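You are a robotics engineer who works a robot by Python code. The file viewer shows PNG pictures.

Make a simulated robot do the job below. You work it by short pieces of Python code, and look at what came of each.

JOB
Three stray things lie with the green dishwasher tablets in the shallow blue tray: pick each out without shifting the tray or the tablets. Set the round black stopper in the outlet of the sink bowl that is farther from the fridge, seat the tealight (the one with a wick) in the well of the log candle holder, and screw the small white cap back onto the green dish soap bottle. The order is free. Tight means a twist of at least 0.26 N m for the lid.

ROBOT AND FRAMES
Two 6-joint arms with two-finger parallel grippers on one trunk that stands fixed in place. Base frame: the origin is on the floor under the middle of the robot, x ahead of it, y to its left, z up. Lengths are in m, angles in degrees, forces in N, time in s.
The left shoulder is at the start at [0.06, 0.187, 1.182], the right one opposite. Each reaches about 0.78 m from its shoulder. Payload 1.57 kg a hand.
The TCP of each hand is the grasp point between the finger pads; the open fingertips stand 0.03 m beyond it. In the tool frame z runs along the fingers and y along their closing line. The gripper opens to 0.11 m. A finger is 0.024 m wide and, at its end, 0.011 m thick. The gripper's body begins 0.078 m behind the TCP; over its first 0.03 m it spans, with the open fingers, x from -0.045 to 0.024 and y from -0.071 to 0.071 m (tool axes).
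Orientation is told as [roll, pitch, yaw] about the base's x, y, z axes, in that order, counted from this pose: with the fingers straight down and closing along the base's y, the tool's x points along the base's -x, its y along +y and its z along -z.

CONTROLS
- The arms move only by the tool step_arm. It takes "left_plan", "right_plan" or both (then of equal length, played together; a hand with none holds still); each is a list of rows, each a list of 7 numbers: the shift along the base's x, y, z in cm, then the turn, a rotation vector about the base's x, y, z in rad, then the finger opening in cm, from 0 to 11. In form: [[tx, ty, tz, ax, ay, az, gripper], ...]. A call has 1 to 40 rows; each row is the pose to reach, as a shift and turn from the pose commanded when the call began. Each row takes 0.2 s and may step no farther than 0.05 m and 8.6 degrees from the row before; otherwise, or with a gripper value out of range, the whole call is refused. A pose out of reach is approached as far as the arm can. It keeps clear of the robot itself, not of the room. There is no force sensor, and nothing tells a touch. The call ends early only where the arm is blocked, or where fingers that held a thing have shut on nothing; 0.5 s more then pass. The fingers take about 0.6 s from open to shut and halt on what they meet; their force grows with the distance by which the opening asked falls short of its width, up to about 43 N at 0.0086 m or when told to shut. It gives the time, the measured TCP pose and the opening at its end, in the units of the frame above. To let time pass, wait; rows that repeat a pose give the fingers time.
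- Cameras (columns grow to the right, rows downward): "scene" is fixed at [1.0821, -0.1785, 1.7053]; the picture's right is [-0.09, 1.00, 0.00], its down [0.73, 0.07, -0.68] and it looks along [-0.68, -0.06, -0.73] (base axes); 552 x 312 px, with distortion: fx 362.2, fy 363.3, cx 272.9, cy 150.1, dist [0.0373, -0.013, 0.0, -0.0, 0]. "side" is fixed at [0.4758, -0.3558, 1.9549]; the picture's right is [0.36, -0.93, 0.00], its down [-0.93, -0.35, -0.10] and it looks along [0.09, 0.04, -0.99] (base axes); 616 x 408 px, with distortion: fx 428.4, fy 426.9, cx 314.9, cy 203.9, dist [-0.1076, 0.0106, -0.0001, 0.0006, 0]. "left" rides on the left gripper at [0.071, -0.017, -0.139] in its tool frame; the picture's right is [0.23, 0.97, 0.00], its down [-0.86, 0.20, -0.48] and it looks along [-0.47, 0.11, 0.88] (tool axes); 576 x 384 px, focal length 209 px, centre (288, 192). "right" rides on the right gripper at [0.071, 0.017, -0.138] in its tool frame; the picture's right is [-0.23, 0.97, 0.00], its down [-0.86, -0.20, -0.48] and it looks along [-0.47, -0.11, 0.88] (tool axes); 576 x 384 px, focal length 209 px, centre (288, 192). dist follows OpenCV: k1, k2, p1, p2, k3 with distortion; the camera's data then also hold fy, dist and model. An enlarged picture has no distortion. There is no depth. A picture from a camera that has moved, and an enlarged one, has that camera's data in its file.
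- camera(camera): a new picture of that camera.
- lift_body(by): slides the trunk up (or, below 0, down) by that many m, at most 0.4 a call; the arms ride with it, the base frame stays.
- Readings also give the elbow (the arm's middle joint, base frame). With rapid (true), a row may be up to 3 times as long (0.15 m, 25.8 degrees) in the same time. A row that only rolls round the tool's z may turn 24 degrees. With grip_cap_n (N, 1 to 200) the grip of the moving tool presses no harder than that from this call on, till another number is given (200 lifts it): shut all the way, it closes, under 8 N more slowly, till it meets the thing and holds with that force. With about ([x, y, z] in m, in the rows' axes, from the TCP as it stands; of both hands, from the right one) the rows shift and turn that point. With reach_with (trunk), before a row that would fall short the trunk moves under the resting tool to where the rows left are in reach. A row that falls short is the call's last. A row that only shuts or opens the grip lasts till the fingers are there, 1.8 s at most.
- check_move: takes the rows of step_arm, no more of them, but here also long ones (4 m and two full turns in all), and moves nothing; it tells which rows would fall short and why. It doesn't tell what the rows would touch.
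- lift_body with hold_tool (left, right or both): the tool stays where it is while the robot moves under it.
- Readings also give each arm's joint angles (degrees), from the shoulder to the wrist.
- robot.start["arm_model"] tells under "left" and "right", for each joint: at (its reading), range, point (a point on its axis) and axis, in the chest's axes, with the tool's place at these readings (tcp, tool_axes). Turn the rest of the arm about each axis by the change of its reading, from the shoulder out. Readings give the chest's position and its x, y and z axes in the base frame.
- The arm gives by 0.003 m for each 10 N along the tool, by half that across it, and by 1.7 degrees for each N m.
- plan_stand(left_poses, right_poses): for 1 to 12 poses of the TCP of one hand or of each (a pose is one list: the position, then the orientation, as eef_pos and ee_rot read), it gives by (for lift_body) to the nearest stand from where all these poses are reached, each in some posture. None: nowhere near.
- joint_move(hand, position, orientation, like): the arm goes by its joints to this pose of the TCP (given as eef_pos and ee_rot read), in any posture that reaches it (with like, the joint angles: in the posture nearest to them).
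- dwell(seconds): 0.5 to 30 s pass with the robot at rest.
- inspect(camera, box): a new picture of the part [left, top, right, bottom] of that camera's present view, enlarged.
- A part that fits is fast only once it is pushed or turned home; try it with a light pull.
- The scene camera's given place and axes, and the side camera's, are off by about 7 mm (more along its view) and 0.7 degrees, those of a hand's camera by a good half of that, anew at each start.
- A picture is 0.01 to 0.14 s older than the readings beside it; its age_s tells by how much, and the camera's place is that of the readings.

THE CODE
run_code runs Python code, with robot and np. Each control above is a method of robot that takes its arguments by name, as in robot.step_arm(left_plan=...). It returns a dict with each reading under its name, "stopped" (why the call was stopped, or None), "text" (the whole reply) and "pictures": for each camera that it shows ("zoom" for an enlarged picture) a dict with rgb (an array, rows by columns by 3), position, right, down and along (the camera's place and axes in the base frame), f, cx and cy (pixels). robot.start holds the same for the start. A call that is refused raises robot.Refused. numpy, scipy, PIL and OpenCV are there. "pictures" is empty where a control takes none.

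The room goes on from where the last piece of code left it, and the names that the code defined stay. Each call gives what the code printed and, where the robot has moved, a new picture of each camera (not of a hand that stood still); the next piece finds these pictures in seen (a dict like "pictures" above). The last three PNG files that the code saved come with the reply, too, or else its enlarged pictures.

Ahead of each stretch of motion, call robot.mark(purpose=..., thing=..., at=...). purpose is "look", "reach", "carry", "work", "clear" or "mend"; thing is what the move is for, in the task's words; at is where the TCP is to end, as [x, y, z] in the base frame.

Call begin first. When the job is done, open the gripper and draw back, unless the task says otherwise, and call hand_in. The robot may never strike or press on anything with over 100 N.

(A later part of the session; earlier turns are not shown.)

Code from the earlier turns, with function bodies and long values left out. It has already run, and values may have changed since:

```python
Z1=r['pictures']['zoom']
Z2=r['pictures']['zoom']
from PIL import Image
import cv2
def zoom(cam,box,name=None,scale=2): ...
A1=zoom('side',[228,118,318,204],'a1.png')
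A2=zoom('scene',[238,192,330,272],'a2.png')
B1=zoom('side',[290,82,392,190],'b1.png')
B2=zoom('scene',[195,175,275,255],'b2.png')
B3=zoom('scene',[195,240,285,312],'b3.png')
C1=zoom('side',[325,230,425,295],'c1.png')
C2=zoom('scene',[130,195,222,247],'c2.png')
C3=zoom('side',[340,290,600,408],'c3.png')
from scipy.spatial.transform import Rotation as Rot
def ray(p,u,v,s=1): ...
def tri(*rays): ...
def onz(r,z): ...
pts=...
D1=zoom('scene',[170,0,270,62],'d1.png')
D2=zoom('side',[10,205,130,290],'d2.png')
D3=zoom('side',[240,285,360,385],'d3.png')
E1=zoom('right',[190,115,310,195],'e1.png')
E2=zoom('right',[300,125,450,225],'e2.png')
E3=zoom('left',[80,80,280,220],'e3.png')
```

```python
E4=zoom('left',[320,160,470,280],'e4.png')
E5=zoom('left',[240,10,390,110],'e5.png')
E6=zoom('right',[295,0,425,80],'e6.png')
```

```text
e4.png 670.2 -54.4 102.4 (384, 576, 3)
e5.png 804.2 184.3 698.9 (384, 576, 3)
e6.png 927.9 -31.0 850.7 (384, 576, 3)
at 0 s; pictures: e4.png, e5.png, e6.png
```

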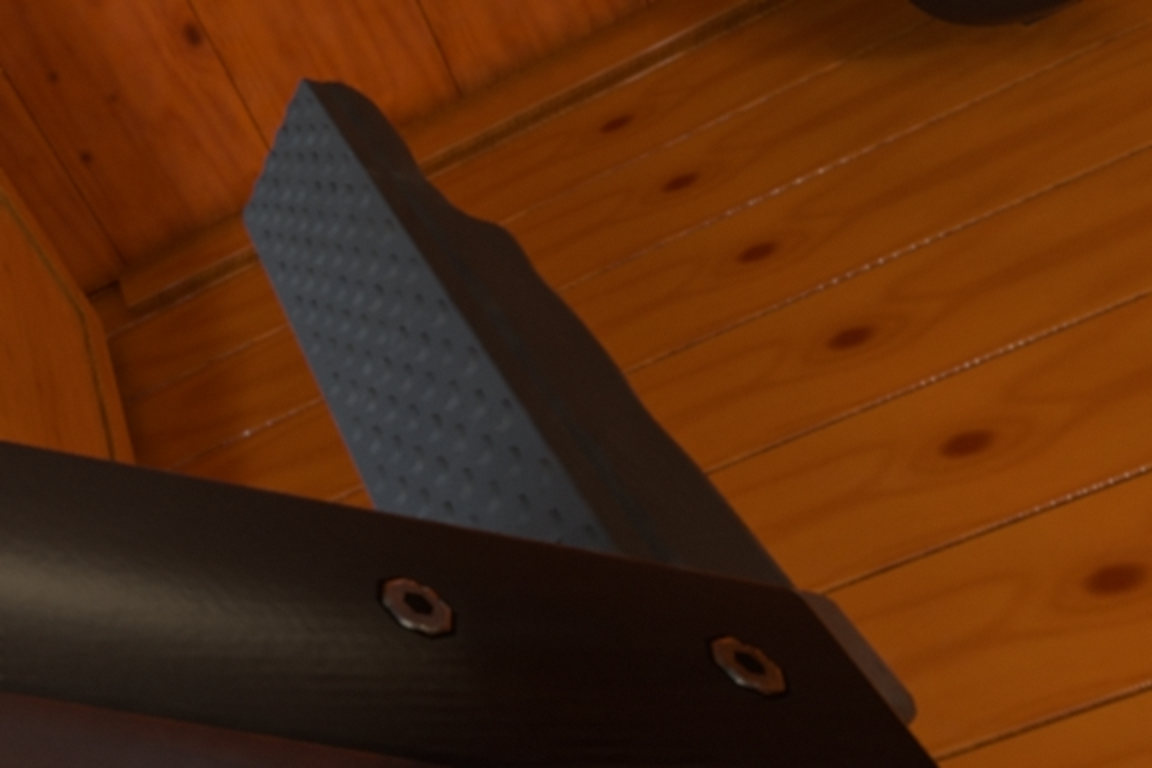

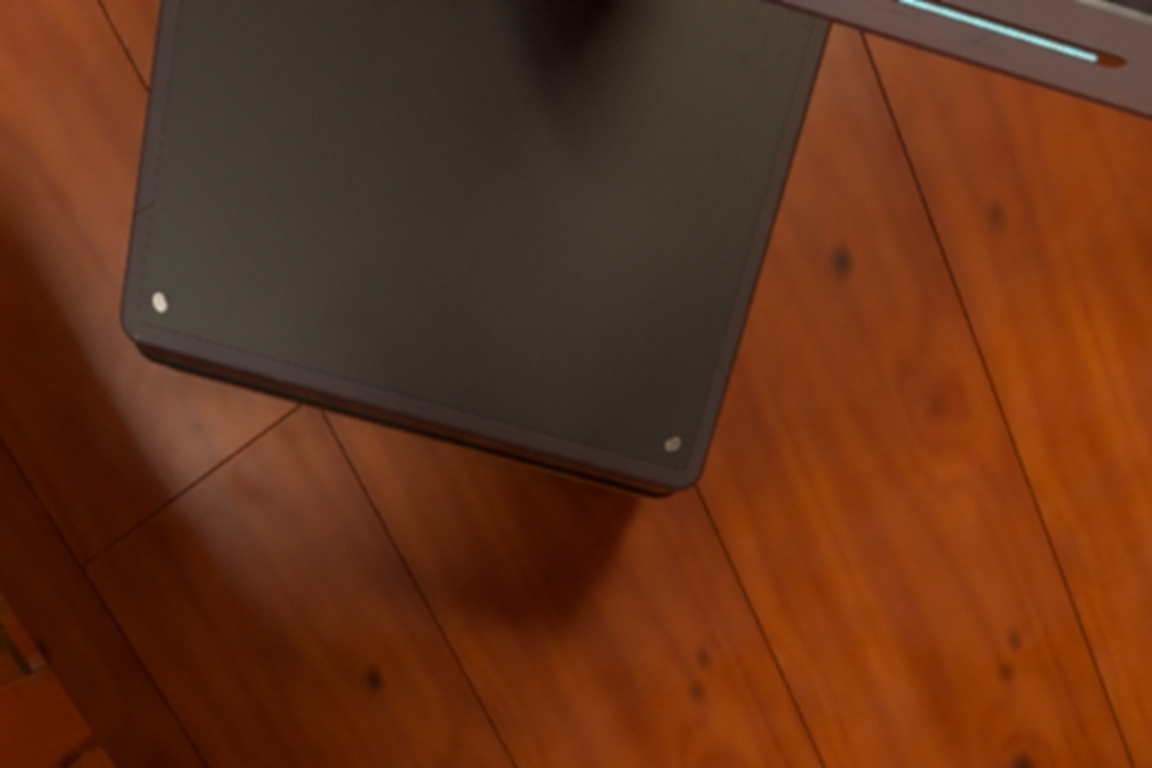

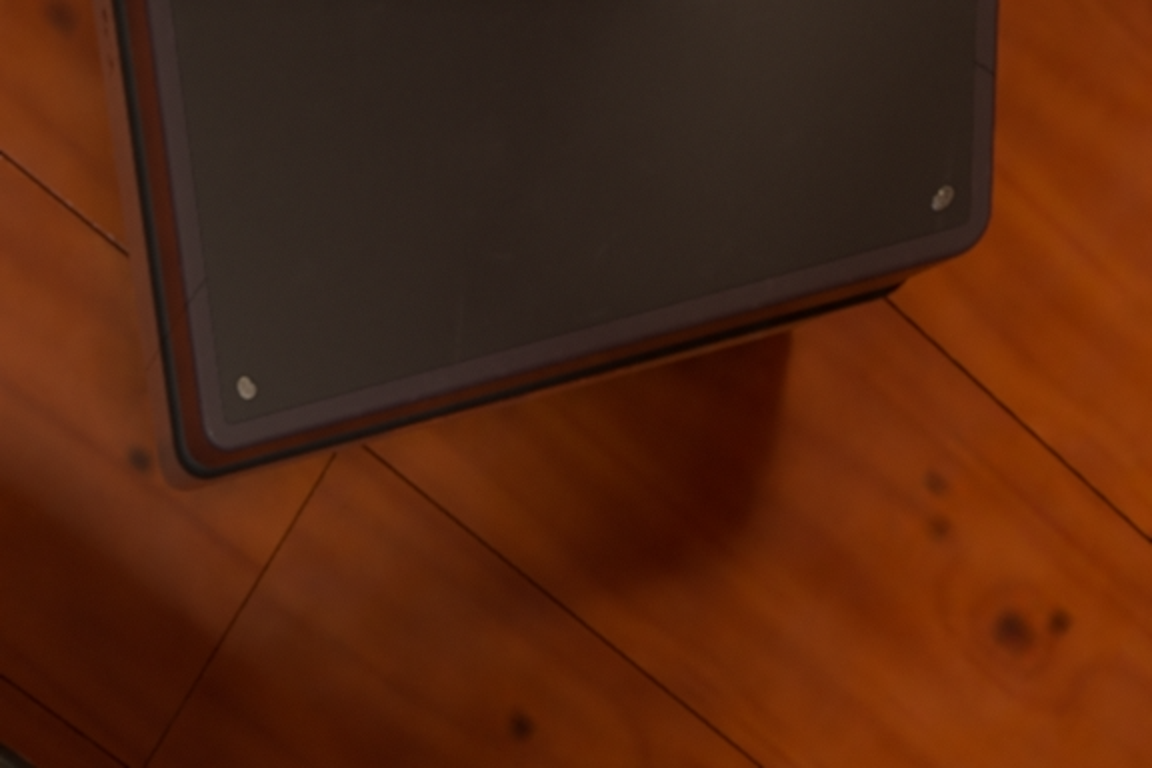

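```python
F1=zoom('scene',[280,145,440,250],'f1.png')
F2=zoom('side',[130,225,280,335],'f2.png')
F3=zoom('left',[140,130,260,240],'f3.png')
```

```text
f1.png 1091.2 15.2 15.1 (315, 552, 3)
f2.png 1533.0 712.2 -75.9 (411, 616, 3)
f3.png 731.1 595.2 216.4 (384, 576, 3)
at 0 s; pictures: f1.png, f2.png, f3.png
```

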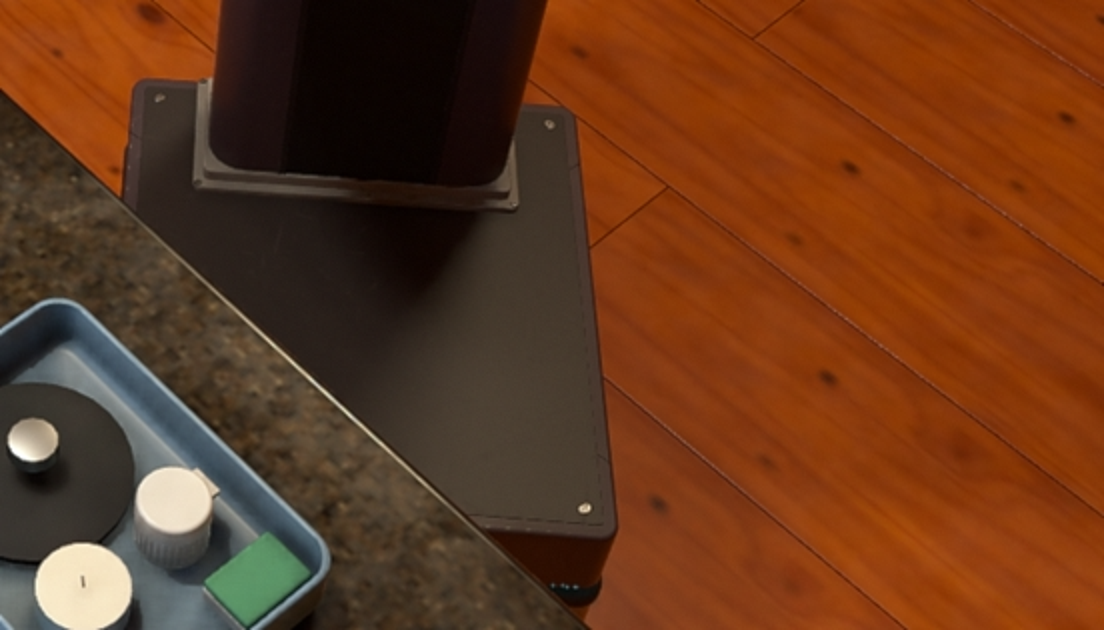

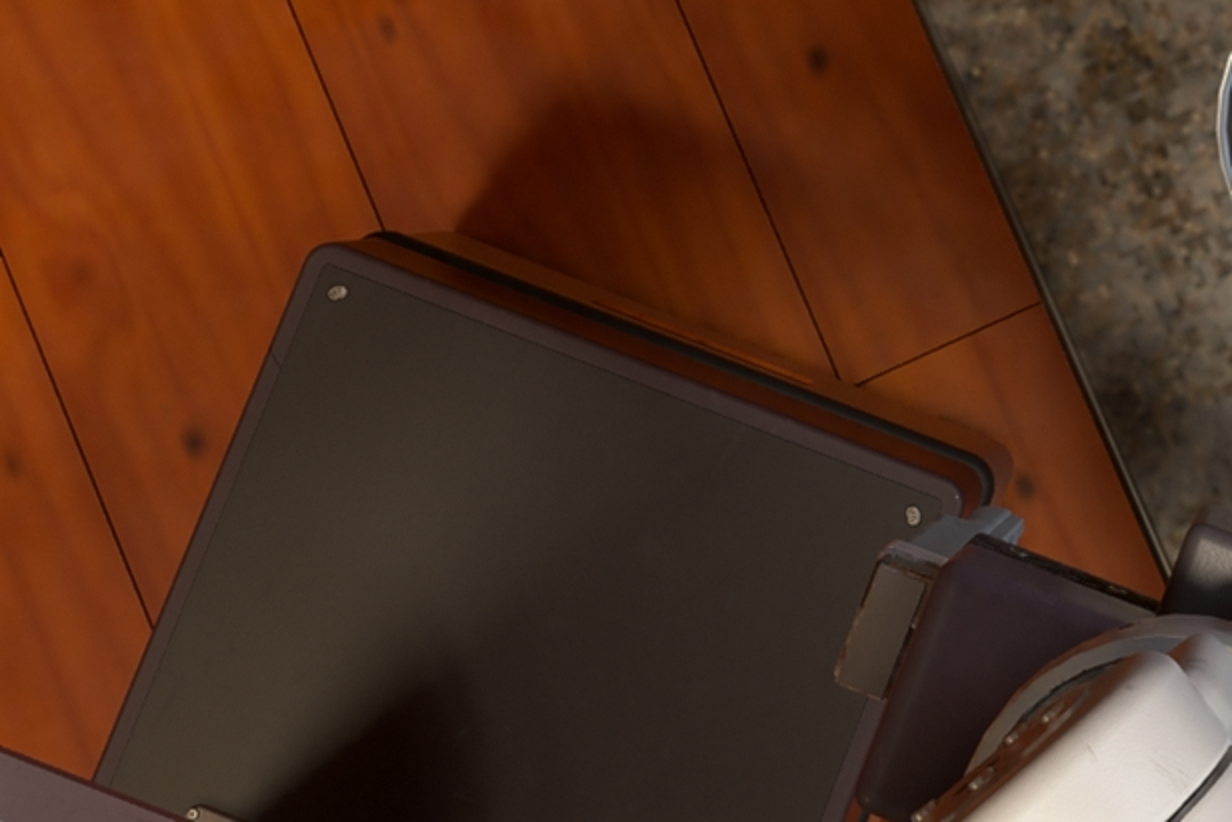

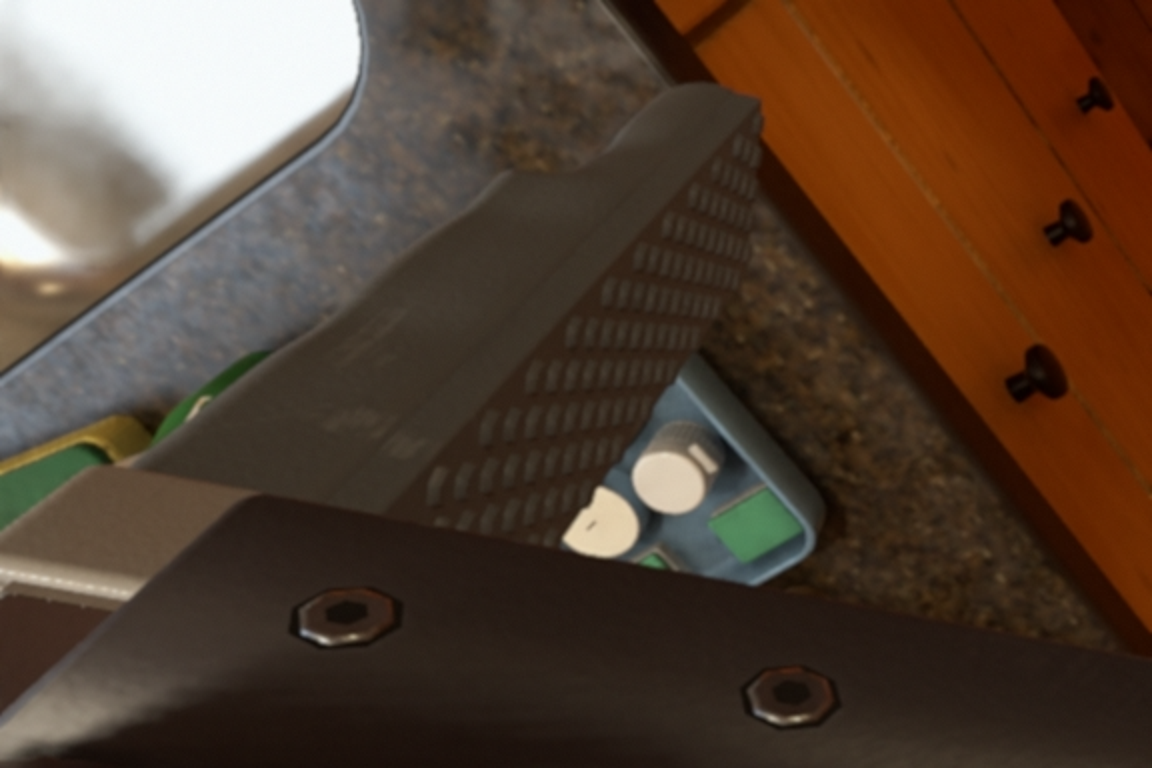

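```python
from scipy.optimize import least_squares
R0=np.diag([-1.,1,-1])
def Rtool(rpy): return Rot.from_euler('xyz',rpy,degrees=True).as_matrix()@R0
def pose(st,h): return np.array(st[h+'_eef_pos']),Rtool(st[h+'_ee_rot'])
for p in (A1,B1,C1,C3,D2,D3,F2,Z1): p['cam']='side'
for p in (A2,B2,B3,C2,D1,F1,Z2): p['cam']='scene'
for p in (E1,E2,E6): p['cam']='right'
for p in (E3,E4,E5,F3): p['cam']='left'
CAMS=['scene','side','left','right']
CORR={c:np.zeros(6) for c in CAMS}
def camT(p,corr=None):
    c=(corr or CORR)[p['cam']]
    Rm=np.stack([p['right'],p['down'],p['along']],1)
    U,_,Vt=np.linalg.svd(Rm); Rm=U@Vt
    return np.array(p['position'])+Rm@c[:3],Rm@Rot.from_rotvec(c[3:]).as_matrix()
def proj(p,X,corr=None,s=2):
    o,Rm=camT(p,corr); q=(np.array(X)-o)@Rm
    return np.stack([q[...,0]/q[...,2]*p['f']+p['cx'],q[...,1]/q[...,2]*p['f']+p['cy']],-1)*s
def cray(p,u,v,s=2):
    o,Rm=camT(p); d=Rm@np.array([(u/s-p['cx'])/p['f'],(v/s-p['cy'])/p['f'],1]); return o,d/np.linalg.norm(d)
OBS=[]
for k,ab in pts.items():
    if k.startswith('tray'): continue
    for p,u,v in ab: OBS.append((k,p,u,v,3 if k in('neck','wick','disc') else 2))
OBS+=[('drain',E1,582,386,1.5),('drain',E3,308,149,1.5),('dr1',E1,590,567,3),('dr2',E1,409,443,2),('dr3',E1,540,238,3),('dr4',E1,737,379,2),
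('knob',E2,534,618,2),('cap',F3,669,482,2),('tab2b',F3,708,520,2),('tab2a',F3,745,564,2),('tab2c',F3,767,488,3),('wick',F3,591,525,3),
('sFR',E5,160,302,1.5),('sFL',E5,673,443,1.5),('sFR',E6,247,387,1.5),('sFL',E6,943,197,1.5),('sFL',F1,585,508,1.5),('sBL',F1,549,124,1.5),('sBR',F1,160,98,1.5),('sFL',F2,337,292,1.5),('sFR',F2,912,515,1.5),
('k1',E5,374,679,2),('k1',E6,521,726,2),('k1',F2,818,60,2),('k2',E5,842,261,2),('k2',F2,194,441,2),('k2',F1,658,503,2),('k3',E6,139,459,2),('k3',F2,1023,486,2),('k4',E5,995,215,3),('k4',F2,12,463,3),('k4',F1,766,462,3),
('k5',E5,704,657,2),('k5',E6,936,483,2),('k5',F2,387,27,2),('k6',E6,1013,629,3),('k6',D2,677,124,4),('k7',E6,1059,622,2),('k7',D2,626,101,2)]
S0=robot.start
# tool points: (hand,state,fn(params)->tool xyz,pic,u,v,sig)
TOBS=[('right',S0,(+1,+1),E2,484,90,3),('right',S0,(-1,+1),E2,490,298,4),('right',S0,(+1,-1),E1,328,503,3),('right',S0,(-1,-1),E1,420,738,5),
('left',S0,(+1,+1),E4,305,80,3),('left',S0,(-1,+1),E4,244,215,3),('left',S0,(+1,-1),F3,760,99,3),('left',S0,(-1,-1),F3,748,268,8),
('right',S0,(-1,-1),D1,321,560,2),('right',S0,(+1,-1),D1,344,503,4),('right',S0,(-1,+1),D1,806,585,2)]
def BA(verbose=True):
    names=sorted({o[0] for o in OBS}); 
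    free=[n for n in names if not (n[0]=='s' and n[1] in 'FB')]
    X0=[tri(*[cray(p,u,v) for k,p,u,v,s in OBS if k==n])[0] for n in free]
    x0=np.concatenate([np.concatenate([CORR[c] for c in CAMS]),[0.2,-0.3,0.17,0.25,0.011,0.03,0.0],np.ravel(X0)])
    def unpack(x):
        corr={c:x[6*i:6*i+6] for i,c in enumerate(CAMS)}
        xf,xb,yb,zb,w,zt,dg=x[24:31]
        P={n:x[31+3*i:34+3*i] for i,n in enumerate(free)}
        P.update(sFL=np.array([xf,yb,zb]),sFR=np.array([xf,-yb,zb]),sBL=np.array([xb,yb,zb]),sBR=np.array([xb,-yb,zb]))
        return corr,P,(w,zt,dg)
    def res(x):
        corr,P,(w,zt,dg)=unpack(x); r=[]
        for k,p,u,v,s in OBS: r+=list((proj(p,P[k],corr)-[u,v])/s)
        for h,st,(a,b),p,u,v,s in TOBS:
            t,Rm=pose(st,h); r+=list((proj(p,t+Rm@[a*w,b*(st[h+'_finger_gap']/2+dg),zt],corr)-[u,v])/s)
        for c in CAMS:
            k=1 if c in('scene','side') else .55
            r+=list(corr[c]/(k*np.array([.004,.004,.007,.007,.007,.007])))
        r+=[(w-.0115)/.001,(zt-.03)/.0007,dg/.0005]
        r+=[P[n][2]/.002 for n in free if n[0]=='k' and n[1].isdigit()]
        return np.array(r)
    sol=least_squares(res,x0,x_scale=0.003,loss='soft_l1',f_scale=2)
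    corr,P,tp=unpack(sol.x); CORR.update(corr)
    cov=np.linalg.inv(sol.jac.T@sol.jac); sd=np.sqrt(np.diag(cov))
    r=res(sol.x)
    if verbose:
        for c in CAMS: print(c,corr[c][:3]*1000,np.degrees(corr[c][3:]))
        print(sol.x[24:31],'rms',np.sqrt(np.mean(r**2)))
        for i,n in enumerate(free): print(n,P[n],sd[31+3*i:34+3*i]*1000)
        for i,o in enumerate(OBS+TOBS):
            if np.abs(r[2*i:2*i+2]).max()>1.8: print('big',o[0],o[-4]['cam'],o[-3:],r[2*i:2*i+2])
    return P
P=BA()
```

```text
scene [4.5004 0.3666 3.9403] [-0.3868  0.0771 -0.0872]
side [-2.0548  0.8274  3.772 ] [-0.3128  0.3142  0.1906]
left [-0.8585  2.7711 -3.0541] [-0.2911 -0.1544  0.0103]
right [-5.8921  4.8937 15.0707] [ 0.0334 -0.1102 -0.3274]
[ 0.189  -0.1927  0.1706  0.242   0.0113  0.0301  0.0006] rms 34.651669503362605
cap [ 0.6281 -0.1563  0.9444] [1.1934 0.6548 1.4176]
disc [ 0.6055 -0.2142  0.9203] [1.3136 0.8093 2.1266]
dr1 [ 0.5516 -0.5343  0.7025] [1.4606 0.9581 1.8297]
dr2 [ 0.4975 -0.5972  0.6956] [1.9798 1.2549 2.9954]
dr3 [ 0.4288 -0.5371  0.7025] [1.4394 0.8818 1.7757]
dr4 [ 0.4864 -0.4701  0.7134] [1.9061 0.9036 2.7464]
drain [ 0.4906 -0.5335  0.6784] [1.4245 0.8257 1.5307]
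k1 [ 0.3912  0.0162 -0.    ] [2.9966 1.2097 1.948 ]
k2 [0.0324 0.2927 0.0003] [3.2282 1.1987 1.9343]
k3 [ 0.1893 -0.2036 -0.0001] [3.0102 1.2455 1.9933]
k4 [-0.0198  0.3937  0.    ] [3.4334 1.6027 1.9504]
k5 [ 0.3133  0.2798 -0.0001] [3.073  1.3908 1.9521]
k6 [0.3547 0.3297 0.0002] [8.6074 2.5154 2.0038]
k7 [0.3485 0.3581 0.    ] [3.4516 2.3083 2.    ]
knob [ 0.6056 -0.214   0.944 ] [1.1275 0.604  1.3161]
neck [ 0.6531 -0.3151  1.1182] [1.164  0.7822 1.7129]
tab1a [ 0.6948 -0.1478  0.9296] [1.304  0.7705 1.7461]
tab1b [ 0.6769 -0.1649  0.9294] [1.2794 0.7439 1.7234]
tab1c [ 0.7013 -0.1894  0.9286] [1.2942 0.7523 1.7352]
tab2a [ 0.6728 -0.1257  0.9295] [1.2731 0.7295 1.5102]
tab2b [ 0.6547 -0.1426  0.9285] [1.2498 0.6857 1.4843]
tab2c [ 0.6306 -0.1186  0.93  ] [1.2433 0.7265 1.5504]
tab2d [ 0.6479 -0.1013  0.9303] [1.2836 0.778  1.7335]
well [ 0.7703 -0.2756  1.0065] [1.287  0.7707 1.702 ]
wick [ 0.6624 -0.1898  0.9362] [1.2977 0.7804 1.7211]
big dr1 scene (488, 517, 2) [-2.2019 -0.2857]
big dr2 side (835, 445, 2) [0.5862 7.1827]
big dr4 side (327, 346, 2) [  0.2901 -14.6768]
big dr1 right (590, 567, 3) [ 9.3375 -1.9319]
big dr2 right (409, 443, 2) [1.2648 6.1872]
big dr3 right (540, 238, 3) [-11.9761   0.9282]
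big dr4 right (737, 379, 2) [-1.1623 -5.5822]
big k6 right (1013, 629, 3) [  0.6205 -29.6986]
big k6 side (677, 124, 4) [221.5636  -4.4215]
big k7 right (1059, 622, 2) [  1.4936 -52.5034]
big k7 side (626, 101, 2) [440.3933  -1.5368]
at 0 s; pictures: none, as the robot has not moved
```

```python
OBS=[o for o in OBS if o[0] not in('k6','k7') and not(o[0] in('dr1','dr2','dr3','dr4') and o[1] is E1)]
for c in CAMS: CORR[c]=np.zeros(6)
P=BA()
for k in ('dr1','dr2','dr3','dr4'): print(k,proj(E1,P[k]))
```

```text
scene [4.7779 0.5826 3.4106] [-0.3776  0.0613 -0.1069]
side [0.2696 1.4551 3.8057] [-0.275   0.1982  0.0586]
left [-0.9273  2.7828 -3.0201] [-0.2801 -0.1332 -0.0007]
right [-5.6899  4.918  14.864 ] [ 0.0319 -0.1696 -0.2474]
[ 0.1891 -0.1925  0.1705  0.2424  0.0113  0.0301  0.0007] rms 0.5519920506846908
cap [ 0.628  -0.1562  0.944 ] [1.2017 0.6451 1.4111]
disc [ 0.6054 -0.2141  0.9199] [1.326  0.8048 2.1238]
dr1 [ 0.552  -0.5338  0.7023] [1.5081 0.9453 1.9326]
dr2 [ 0.5014 -0.5947  0.7024] [1.5286 1.0161 1.9997]
dr3 [ 0.4296 -0.5372  0.7035] [1.5317 0.8795 1.9568]
dr4 [ 0.4805 -0.4734  0.7023] [1.4989 0.7944 1.8798]
drain [ 0.4908 -0.5336  0.678 ] [1.4307 0.8084 1.523 ]
k1 [0.3911 0.0165 0.0001] [2.9802 1.1742 1.9456]
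k2 [0.0314 0.2931 0.0003] [3.198  1.1818 1.9275]
k3 [ 0.1894 -0.2033 -0.    ] [3.0059 1.2553 1.9931]
k4 [-0.0209  0.3941 -0.    ] [3.4038 1.6043 1.9495]
k5 [ 0.3133  0.2801 -0.0001] [3.0303 1.336  1.9484]
knob [ 0.6057 -0.2141  0.9439] [1.1347 0.5946 1.3084]
neck [ 0.6532 -0.3152  1.118 ] [1.181  0.7737 1.7093]
tab1a [ 0.6947 -0.1475  0.929 ] [1.3152 0.762  1.7417]
tab1b [ 0.6768 -0.1647  0.9289] [1.2911 0.735  1.7191]
tab1c [ 0.7013 -0.1892  0.9281] [1.3074 0.7407 1.7302]
tab2a [ 0.6727 -0.1255  0.929 ] [1.2844 0.7181 1.5103]
tab2b [ 0.6546 -0.1424  0.9281] [1.2573 0.6769 1.475 ]
tab2c [ 0.6304 -0.1184  0.9295] [1.253  0.7205 1.5519]
tab2d [ 0.6477 -0.101   0.9296] [1.2908 0.7694 1.7298]
well [ 0.7705 -0.2755  1.0062] [1.3057 0.76   1.6971]
wick [ 0.6623 -0.1897  0.9359] [1.3108 0.7728 1.7222]
dr1 [621.1257 562.1012]
dr2 [418.9174 471.2349]
dr3 [504.9578 244.5895]
dr4 [725.2033 344.1709]
at 0 s; pictures: none, as the robot has not moved
```

```python
def zoom(cam,box,name=None,scale=2):
    r=robot.inspect(camera=cam,box=[int(round(b)) for b in box])
    p=r['pictures']['zoom']; p['cam']=cam
    if name: save(p,name,scale)
    return p
def save(p,name,scale=2,marks=(),gamma=1):
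    a=(255*(p['rgb']/255.)**gamma).astype(np.uint8)
    a=cv2.resize(a,None,fx=scale,fy=scale,interpolation=cv2.INTER_CUBIC)
    for m in marks:
        for u,v in proj(p,np.atleast_2d(m),s=scale):
            if abs(u)<5000 and abs(v)<5000: cv2.circle(a,(int(round((u-.5)*16)),int(round((v-.5)*16))),20,(255,0,255),-1,cv2.LINE_AA,4)
    Image.fromarray(a).save(name)
G1=zoom('right',[110,225,230,305]);save(G1,'g1.png',gamma=.7)
G2=zoom('right',[360,185,480,265]);save(G2,'g2.png',gamma=.7)
G3=zoom('right',[170,150,266,214]);save(G3,'g3.png',gamma=.6)
```

```text
at 0 s; pictures: g1.png, g2.png, g3.png
```

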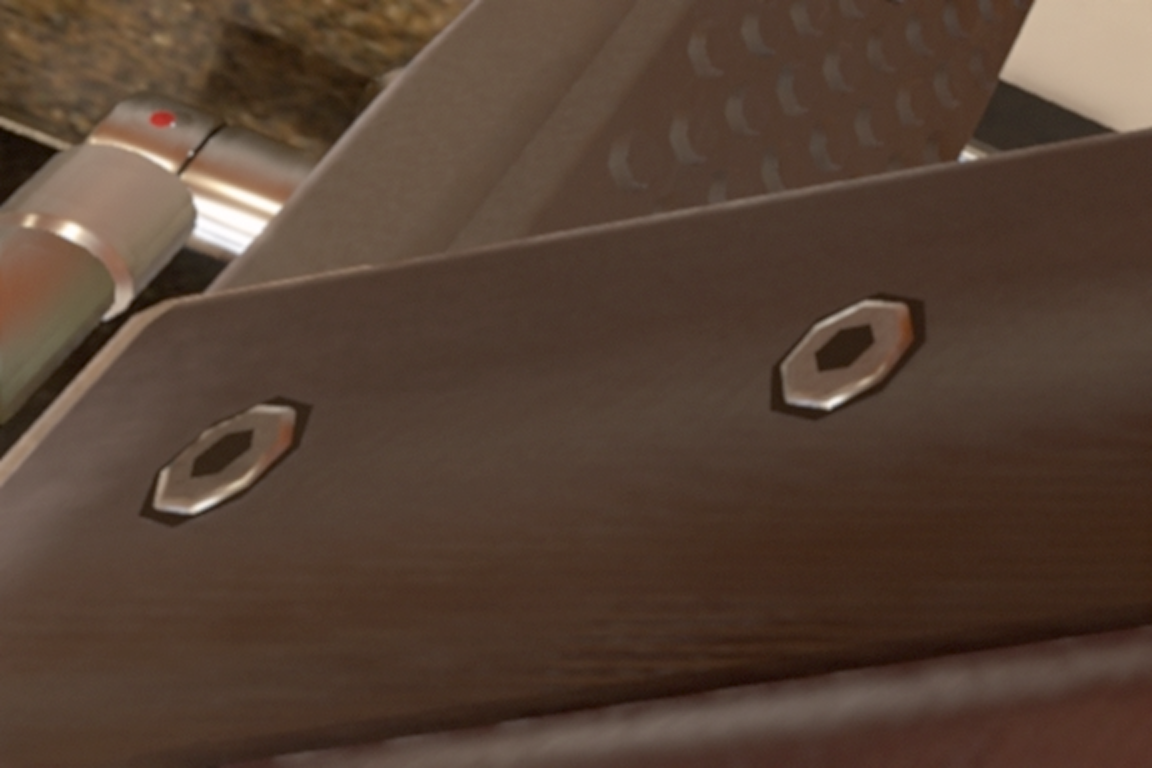

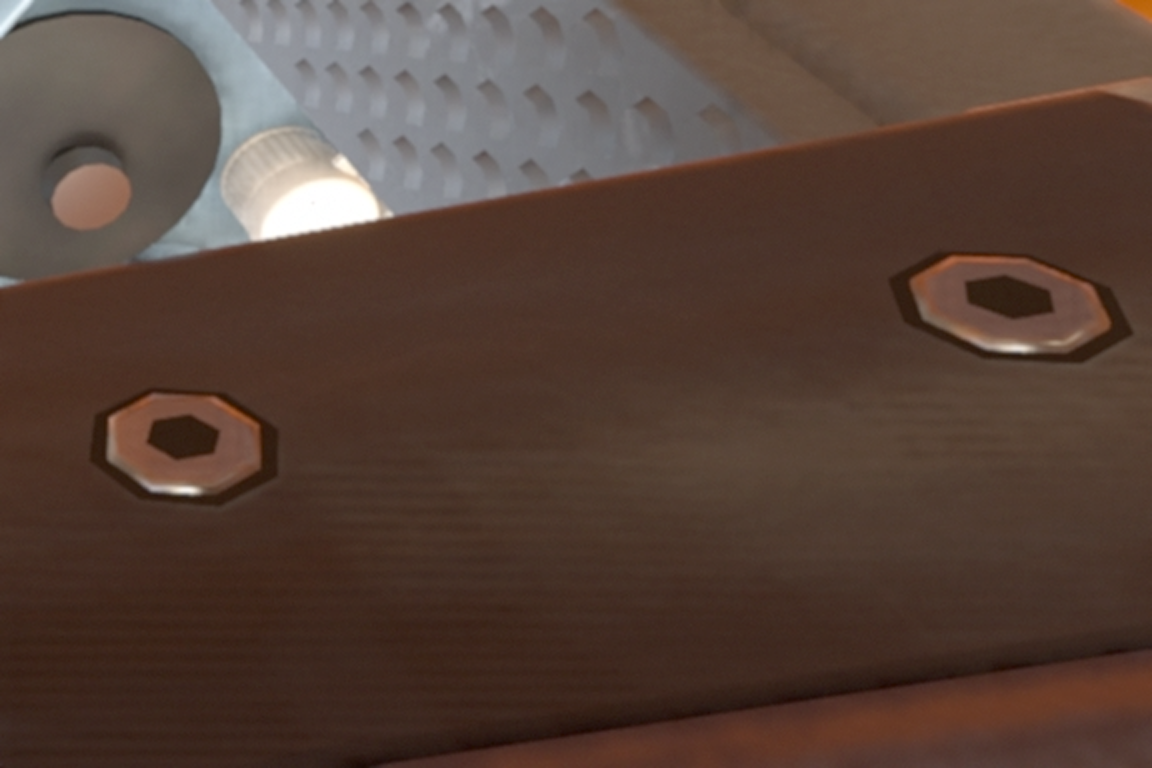

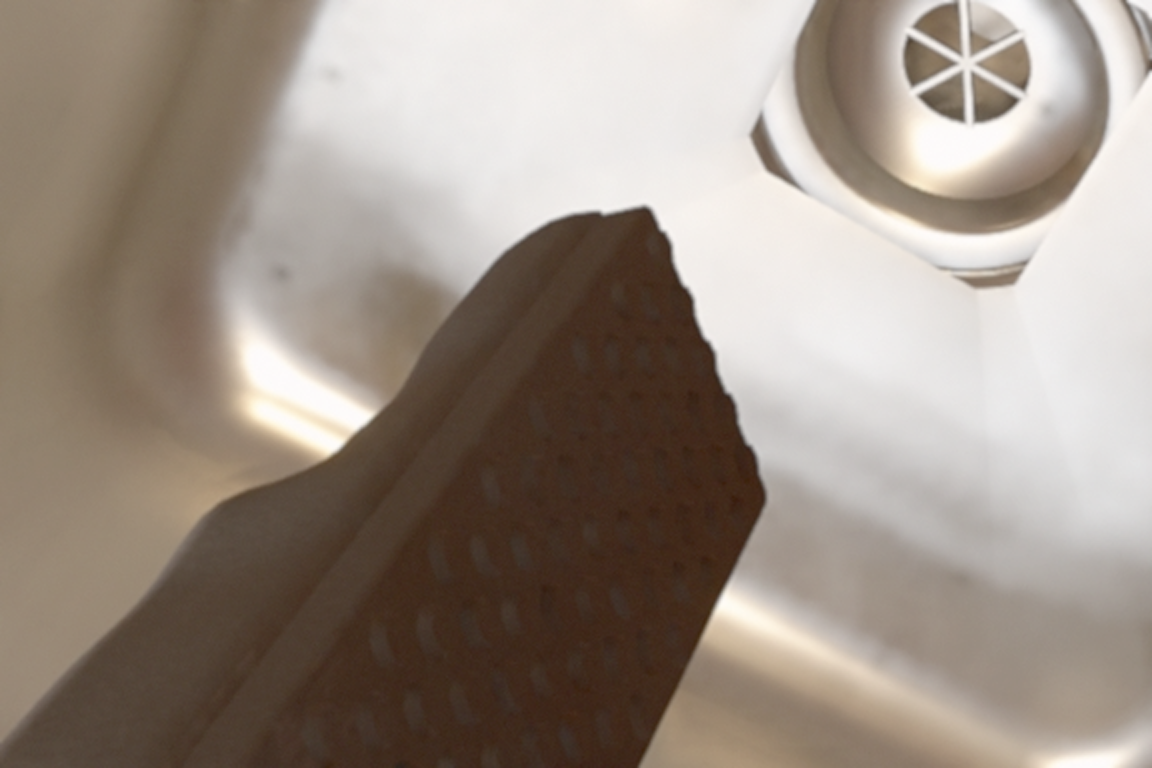

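```python
for h,p in (('left',E3),('right',E1)):
    t,Rm=pose(S0,h); print(h,(p['position']-t)@Rm)
TOBS+=[('right',S0,('s',1,-2),G1,222,453,4),('right',S0,('s',1,-1),G1,845,348,4),('right',S0,('s',1,1),G2,183,437,4),('right',S0,('s',1,2),G2,1010,297,4),
('left',S0,('s',1,-2),F3,347,613,3),('left',S0,('s',1,-1),F3,791,692,3),('left',S0,('s',1,1),E4,418,604,3),('left',S0,('s',1,2),E4,750,663,3),
('right',S0,('s',-1,-2),D1,267,94,1.5),('right',S0,('s',-1,-1),D1,369,98,1.5),('right',S0,('s',-1,1),D1,616,110,1.5),('right',S0,('s',-1,2),D1,717,114,1.5),
('left',S0,('s',-1,-2),D2,535,281,4),('left',S0,('s',-1,-1),D2,397,226,4),
('right',S0,('s',-1,-2),D3,789,318,4),('right',S0,('s',-1,-1),D3,675,277,4),('right',S0,('s',-1,1),D3,399,171,4),('right',S0,('s',-1,2),D3,287,129,4)]
OBS+=[('dr1',E1,621,563,2),('dr2',E1,419,471,2),('dr3',E1,505,245,2),('dr4',E1,725,345,2)]
def BA(verbose=True):
    names=sorted({o[0] for o in OBS}); 
    free=[n for n in names if not (n[0]=='s' and n[1] in 'FB')]
    X0=[tri(*[cray(p,u,v) for k,p,u,v,s in OBS if k==n])[0] for n in free]
    g0=[0.19,-0.19,0.17,0.24,0.011,0.03,0.0,0.024,0.024,0.025,0.045,-0.085]; NG=24+len(g0)
    x0=np.concatenate([np.concatenate([CORR[c] for c in CAMS]),g0,np.ravel(X0)])
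    def unpack(x):
        corr={c:x[6*i:6*i+6] for i,c in enumerate(CAMS)}
        xf,xb,yb,zb=x[24:28]
        P={n:x[NG+3*i:NG+3+3*i] for i,n in enumerate(free)}
        P.update(sFL=np.array([xf,yb,zb]),sFR=np.array([xf,-yb,zb]),sBL=np.array([xb,yb,zb]),sBR=np.array([xb,-yb,zb]))
        return corr,P,x[28:NG]
    def res(x):
        corr,P,(w,zt,dg,xs1,xs2,y1,y2,zs)=unpack(x); r=[]
        for k,p,u,v,s in OBS: r+=list((proj(p,P[k],corr)-[u,v])/s)
        for h,st,d,p,u,v,s in TOBS:
            t,Rm=pose(st,h)
            if d[0]=='s': q=[xs1 if d[1]>0 else -xs2,np.sign(d[2])*(y1 if abs(d[2])==1 else y2),zs]
            else: q=[d[0]*w,d[1]*(st[h+'_finger_gap']/2+dg),zt]
            r+=list((proj(p,t+Rm@q,corr)-[u,v])/s)
        for c in CAMS:
            k=1 if c in('scene','side') else .6
            r+=list(corr[c]/(k*np.array([.006,.006,.015,.007,.007,.007])))
        r+=[(w-.0115)/.001,(zt-.03)/.0007,dg/.0007,(xs1-xs2)/.0003,(x[24]+x[25])/.005]
        r+=[P[n][2]/.002 for n in free if n[0]=='k' and n[1].isdigit()]
        return np.array(r)
    sol=least_squares(res,x0,x_scale=0.003,loss='soft_l1',f_scale=2)
    corr,P,tp=unpack(sol.x); CORR.update(corr)
    cov=np.linalg.inv(sol.jac.T@sol.jac); sd=np.sqrt(np.diag(cov))
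    r=res(sol.x)
    if verbose:
        for c in CAMS: print(c,corr[c][:3]*1000,np.degrees(corr[c][3:]))
        print(sol.x[24:NG],'rms',np.sqrt(np.mean(r**2)))
        for i,n in enumerate(free): print(n,P[n],sd[NG+3*i:NG+3+3*i]*1000)
        for i,o in enumerate(OBS+TOBS):
            if np.abs(r[2*i:2*i+2]).max()>1.8: print('big',o[0],o[-4]['cam'],o[-3:],r[2*i:2*i+2])
    return P
P=BA()
```

```text
left [ 0.072  -0.0163 -0.1377]
right [ 0.0718  0.0183 -0.14  ]
scene [ 5.7245 -0.306   3.1207] [-0.4348  0.0136 -0.1477]
side [-0.7984  2.4459  2.3621] [-0.1934  0.246   0.0127]
left [-0.597   2.6406 -4.2305] [-0.3531 -0.1284 -0.0582]
right [-5.6716  4.8284 14.2744] [-0.0371 -0.1458 -0.2756]
[ 0.1899 -0.1914  0.1706  0.2423  0.0114  0.0301  0.0009  0.0232  0.0232  0.0253  0.0462 -0.0868] rms 0.47331924191893293
cap [ 0.6283 -0.1558  0.9448] [0.9437 0.5139 1.2712]
disc [ 0.6057 -0.2137  0.9203] [1.0861 0.7064 2.0447]
dr1 [ 0.5528 -0.5337  0.7027] [1.0727 0.7161 1.4408]
dr2 [ 0.5022 -0.5947  0.7024] [1.0586 0.7373 1.459 ]
dr3 [ 0.4304 -0.5372  0.7035] [1.0361 0.6569 1.4632]
dr4 [ 0.4813 -0.4733  0.7025] [1.046  0.6063 1.43  ]
drain [ 0.4916 -0.5336  0.6782] [1.0623 0.6585 1.3456]
k1 [0.3924 0.0166 0.    ] [2.1783 1.0788 1.9418]
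k2 [0.0324 0.2928 0.0003] [2.3422 1.1474 1.9218]
k3 [ 0.1907 -0.2035 -0.0001] [2.1945 1.1532 1.9928]
k4 [-0.02    0.3938  0.    ] [2.5634 1.564  1.9475]
k5 [ 0.3143  0.2802 -0.0002] [2.2072 1.2511 1.9445]
knob [ 0.606  -0.2137  0.9444] [0.8953 0.4857 1.1921]
neck [ 0.6534 -0.3148  1.1184] [0.9596 0.6594 1.6371]
tab1a [ 0.6951 -0.147   0.9297] [1.0185 0.6089 1.6103]
tab1b [ 0.6771 -0.1642  0.9295] [1.0024 0.5878 1.5963]
tab1c [ 0.7016 -0.1887  0.9288] [1.0105 0.5861 1.6012]
tab2a [ 0.673  -0.125   0.9299] [1.0062 0.57   1.3513]
tab2b [ 0.655  -0.142   0.9289] [0.9833 0.5321 1.318 ]
tab2c [ 0.6307 -0.118   0.9302] [0.9842 0.57   1.427 ]
tab2d [ 0.648  -0.1005  0.9302] [1.0064 0.6098 1.6034]
well [ 0.7709 -0.2749  1.007 ] [0.9996 0.5965 1.558 ]
wick [ 0.6627 -0.1892  0.9367] [1.0634 0.6583 1.6056]
big right side (789, 318, 4) [-2.0484 -0.1122]
at 0 s; pictures: none, as the robot has not moved
```

```python
FULL={c:dict(robot.start['pictures'][c],cam=c) for c in ('scene','side')}
def rawpx(cam,X):
    p=FULL[cam] if cam in FULL else dict(robot.camera(camera=cam)['pictures'][cam],cam=cam)
    o,Rm=camT(p); q=(np.array(X)-o)@Rm; x,y=q[0]/q[2],q[1]/q[2]
    if 'dist' in p:
        k=p['dist']; r2=x*x+y*y; g=1+k[0]*r2+k[1]*r2*r2; x*=g;y*=g
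    return x*p['f']+p['cx'],y*p.get('fy',p['f'])+p['cy'],p['rgb'].shape
def zat(cam,X,mag=6):
    u,v,sh=rawpx(cam,X); w=sh[1]/mag/2; h=sh[0]/mag/2
    u=np.clip(u,w,sh[1]-w); v=np.clip(v,h,sh[0]-h)
    return zoom(cam,[u-w,v-h,u+w,v+h])
H1=zat('scene',[0.635,-0.18,0.93],9); save(H1,'h1.png',gamma=.7)
H2=zat('side',[0.64,-0.17,0.93],10); save(H2,'h2.png',gamma=.8)
H3=zat('right',[0.61,-0.2,0.93],9); save(H3,'h3.png',gamma=.7)
```

```text
at 0 s; pictures: h1.png, h2.png, h3.png
```

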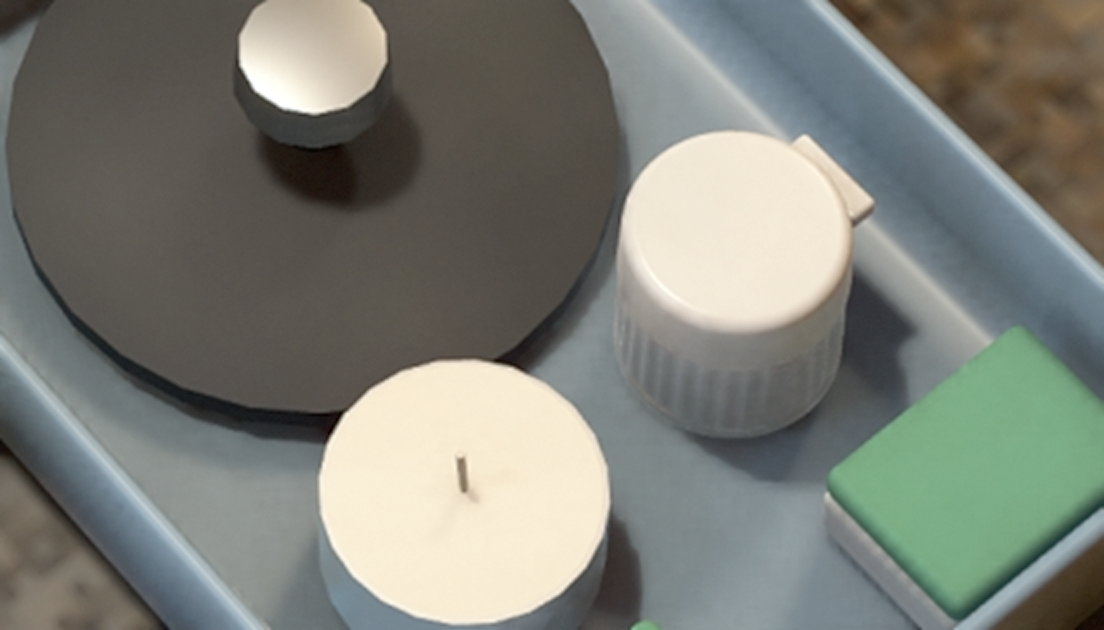

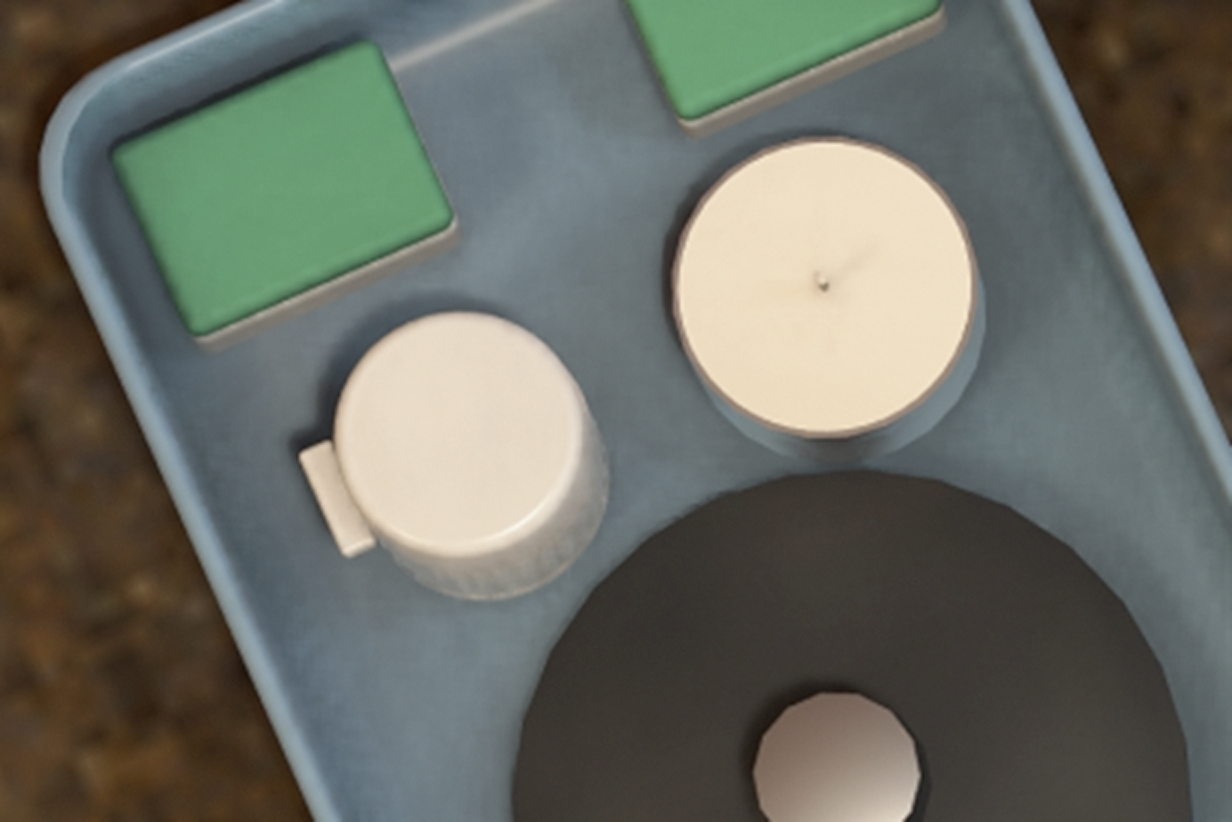

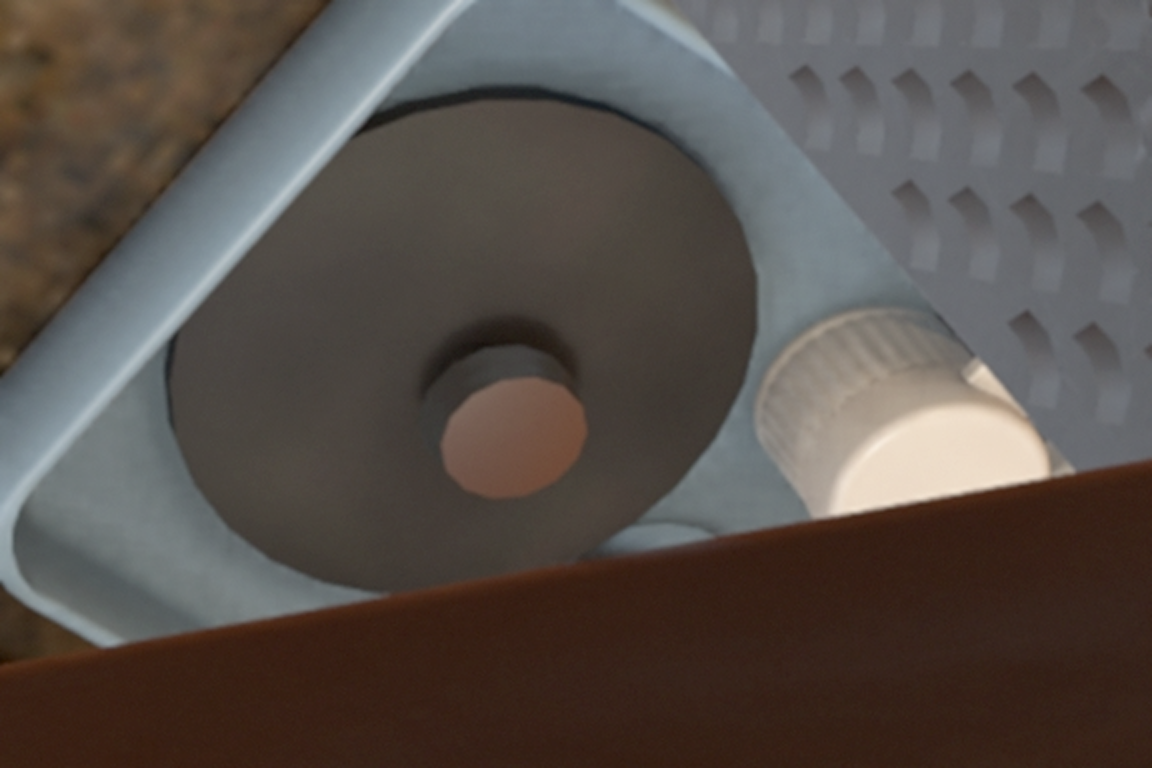

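```python
def fitc(obs,x0,fix={},name=''):
    idx=[i for i in range(4) if i not in fix]
    def full(x):
        c=np.array(x0,float); c[idx]=x
        for i,v in fix.items(): c[i]=v
        return c
    def res(x):
        c=full(x)
        return [np.linalg.norm(onz(cray(p,u,v),c[2])[:2]-c[:2])-c[3] for p,l in obs for u,v in l]
    s=least_squares(res,np.array(x0,float)[idx],x_scale=.001,xtol=1e-12,ftol=1e-12,gtol=1e-14)
    c=full(s.x); print(name,c,'rms mm',round(1000*np.sqrt(np.mean(np.square(s.fun))),2)); return c
capT=fitc([(H1,[(735,131),(622,225),(851,235),(735,331),(655,160),(820,300),(655,300)]),(H2,[(460,312),(335,435),(585,435),(460,557),(370,347),(548,520)])],[.628,-.156,.945,.015],name='capT')
capB=fitc([(H1,[(728,437),(645,403),(812,405),(616,345),(843,345)]),(H2,[(490,600),(608,480),(570,567),(425,583)]),(H3,[(875,308),(757,405),(790,345)])],[.628,-.156,.92,.015],name='capB')
teaT=fitc([(H1,[(465,359),(319,490),(610,495),(465,624),(362,398),(565,398),(570,585),(360,582)]),(H2,[(825,136),(673,287),(977,287),(825,438),(717,181),(933,394)])],[.66,-.19,.935,.019],name='teaT')
teaB=fitc([(A2,[(533,484),(490,465),(577,466)]),(H3,[(665,524),(710,534)])],teaT,{0:teaT[0],1:teaT[1],3:teaT[3]},name='teaB')
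knT=fitc([(H1,[(238,50),(387,50),(313,114),(262,97),(365,97)]),(H2,[(837,691),(754,773),(920,773)]),(H3,[(525,378),(441,447),(587,425),(505,497)])],[.606,-.214,.944,.01],name='knT')
knB=fitc([(H1,[(313,147),(234,80),(392,82),(260,129),(367,128)]),(H3,[(505,344),(425,410),(452,365)])],knT,{0:knT[0],1:knT[1]},name='knB')
dsT=fitc([(H1,[(8,140),(619,140),(300,413),(130,360),(540,325)]),(A1,[(502,540),(827,540),(665,379),(665,701)]),(A2,[(467,131)]),(H3,[(520,99),(757,290),(690,470),(240,540),(172,390)])],[.606,-.214,.92,.04],name='dsT')
neck=fitc([(B2,[(442,62),(393,102),(492,95),(442,139),(408,74),(478,124)]),(B1,[(501,592),(455,550),(547,547),(501,501),(533,579),(469,579)])],[.653,-.315,1.118,.012],name='neck')
well=fitc([(B3,[(515,179),(421,270),(602,258),(508,352),(448,207),(575,325)]),(B1,[(503,157),(436,223),(571,223),(503,289)])],[.77,-.275,1.007,.02],name='well')
wellB=fitc([(B3,[(515,211),(452,240),(580,232)]),(B1,[(503,173)])],well,{0:well[0],1:well[1],3:well[3]},name='wellB')
dr=fitc([(C1,[(391,385),(770,400),(580,202),(580,592),(715,260),(445,530)]),(E1,[(560,283),(444,395),(695,410),(580,523)]),(C2,[(570,169),(382,330),(690,210),(520,464)])],[.49,-.534,.70,.045],name='drain rim')
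dr2=fitc([(C2,[(590,217),(411,370),(470,265),(680,245)]),(E1,[(470,390),(590,496),(510,470)]),(C1,[(737,385),(700,490)])],[.49,-.534,.69,.045],name='drain low')
for k in('trayA','trayB','trayC','trayD'):
    a,b=pts[k]; print(k,tri(cray(*a),cray(*b)))
print('tab',tri(cray(H1,806,136),cray(H2,346,555)),tri(cray(H1,874,204),cray(H2,300,453)))
```

```text
capT [ 0.6283 -0.1559  0.9445  0.015 ] rms mm 0.2
capB [ 0.6285 -0.1558  0.9185  0.0154] rms mm 0.22
teaT [ 0.663  -0.1888  0.9333  0.0188] rms mm 0.09
teaB [ 0.663  -0.1888  0.919   0.0188] rms mm 0.45
knT [ 0.606  -0.2138  0.9445  0.01  ] rms mm 0.19
knB [ 0.606  -0.2138  0.9371  0.0106] rms mm 0.15
dsT [ 0.6059 -0.2139  0.9224  0.0419] rms mm 0.25
neck [ 0.6534 -0.3148  1.118   0.0123] rms mm 0.14
well [ 0.7708 -0.2749  1.0073  0.0205] rms mm 0.11
wellB [ 0.7708 -0.2749  0.9914  0.0205] rms mm 0.27
drain rim [ 0.4915 -0.5339  0.7006  0.0451] rms mm 0.61
drain low [ 0.4925 -0.5326  0.6846  0.0407] rms mm 0.57
trayA (array([ 0.7245, -0.1731,  0.9406]), [0.0018, 0.0018])
trayB (array([ 0.6477, -0.0957,  0.9404]), [0.0005, 0.0005])
trayC (array([ 0.534 , -0.2086,  0.94  ]), [0.0003, 0.0003])
trayD (array([ 0.6103, -0.2853,  0.94  ]), [0.0002, 0.0002])
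tab (array([ 0.6101, -0.1473,  0.9394]), [0.0, 0.0]) (array([ 0.6199, -0.1377,  0.9398]), [0.0002, 0.0002])
at 0 s; pictures: none, as the robot has not moved
```

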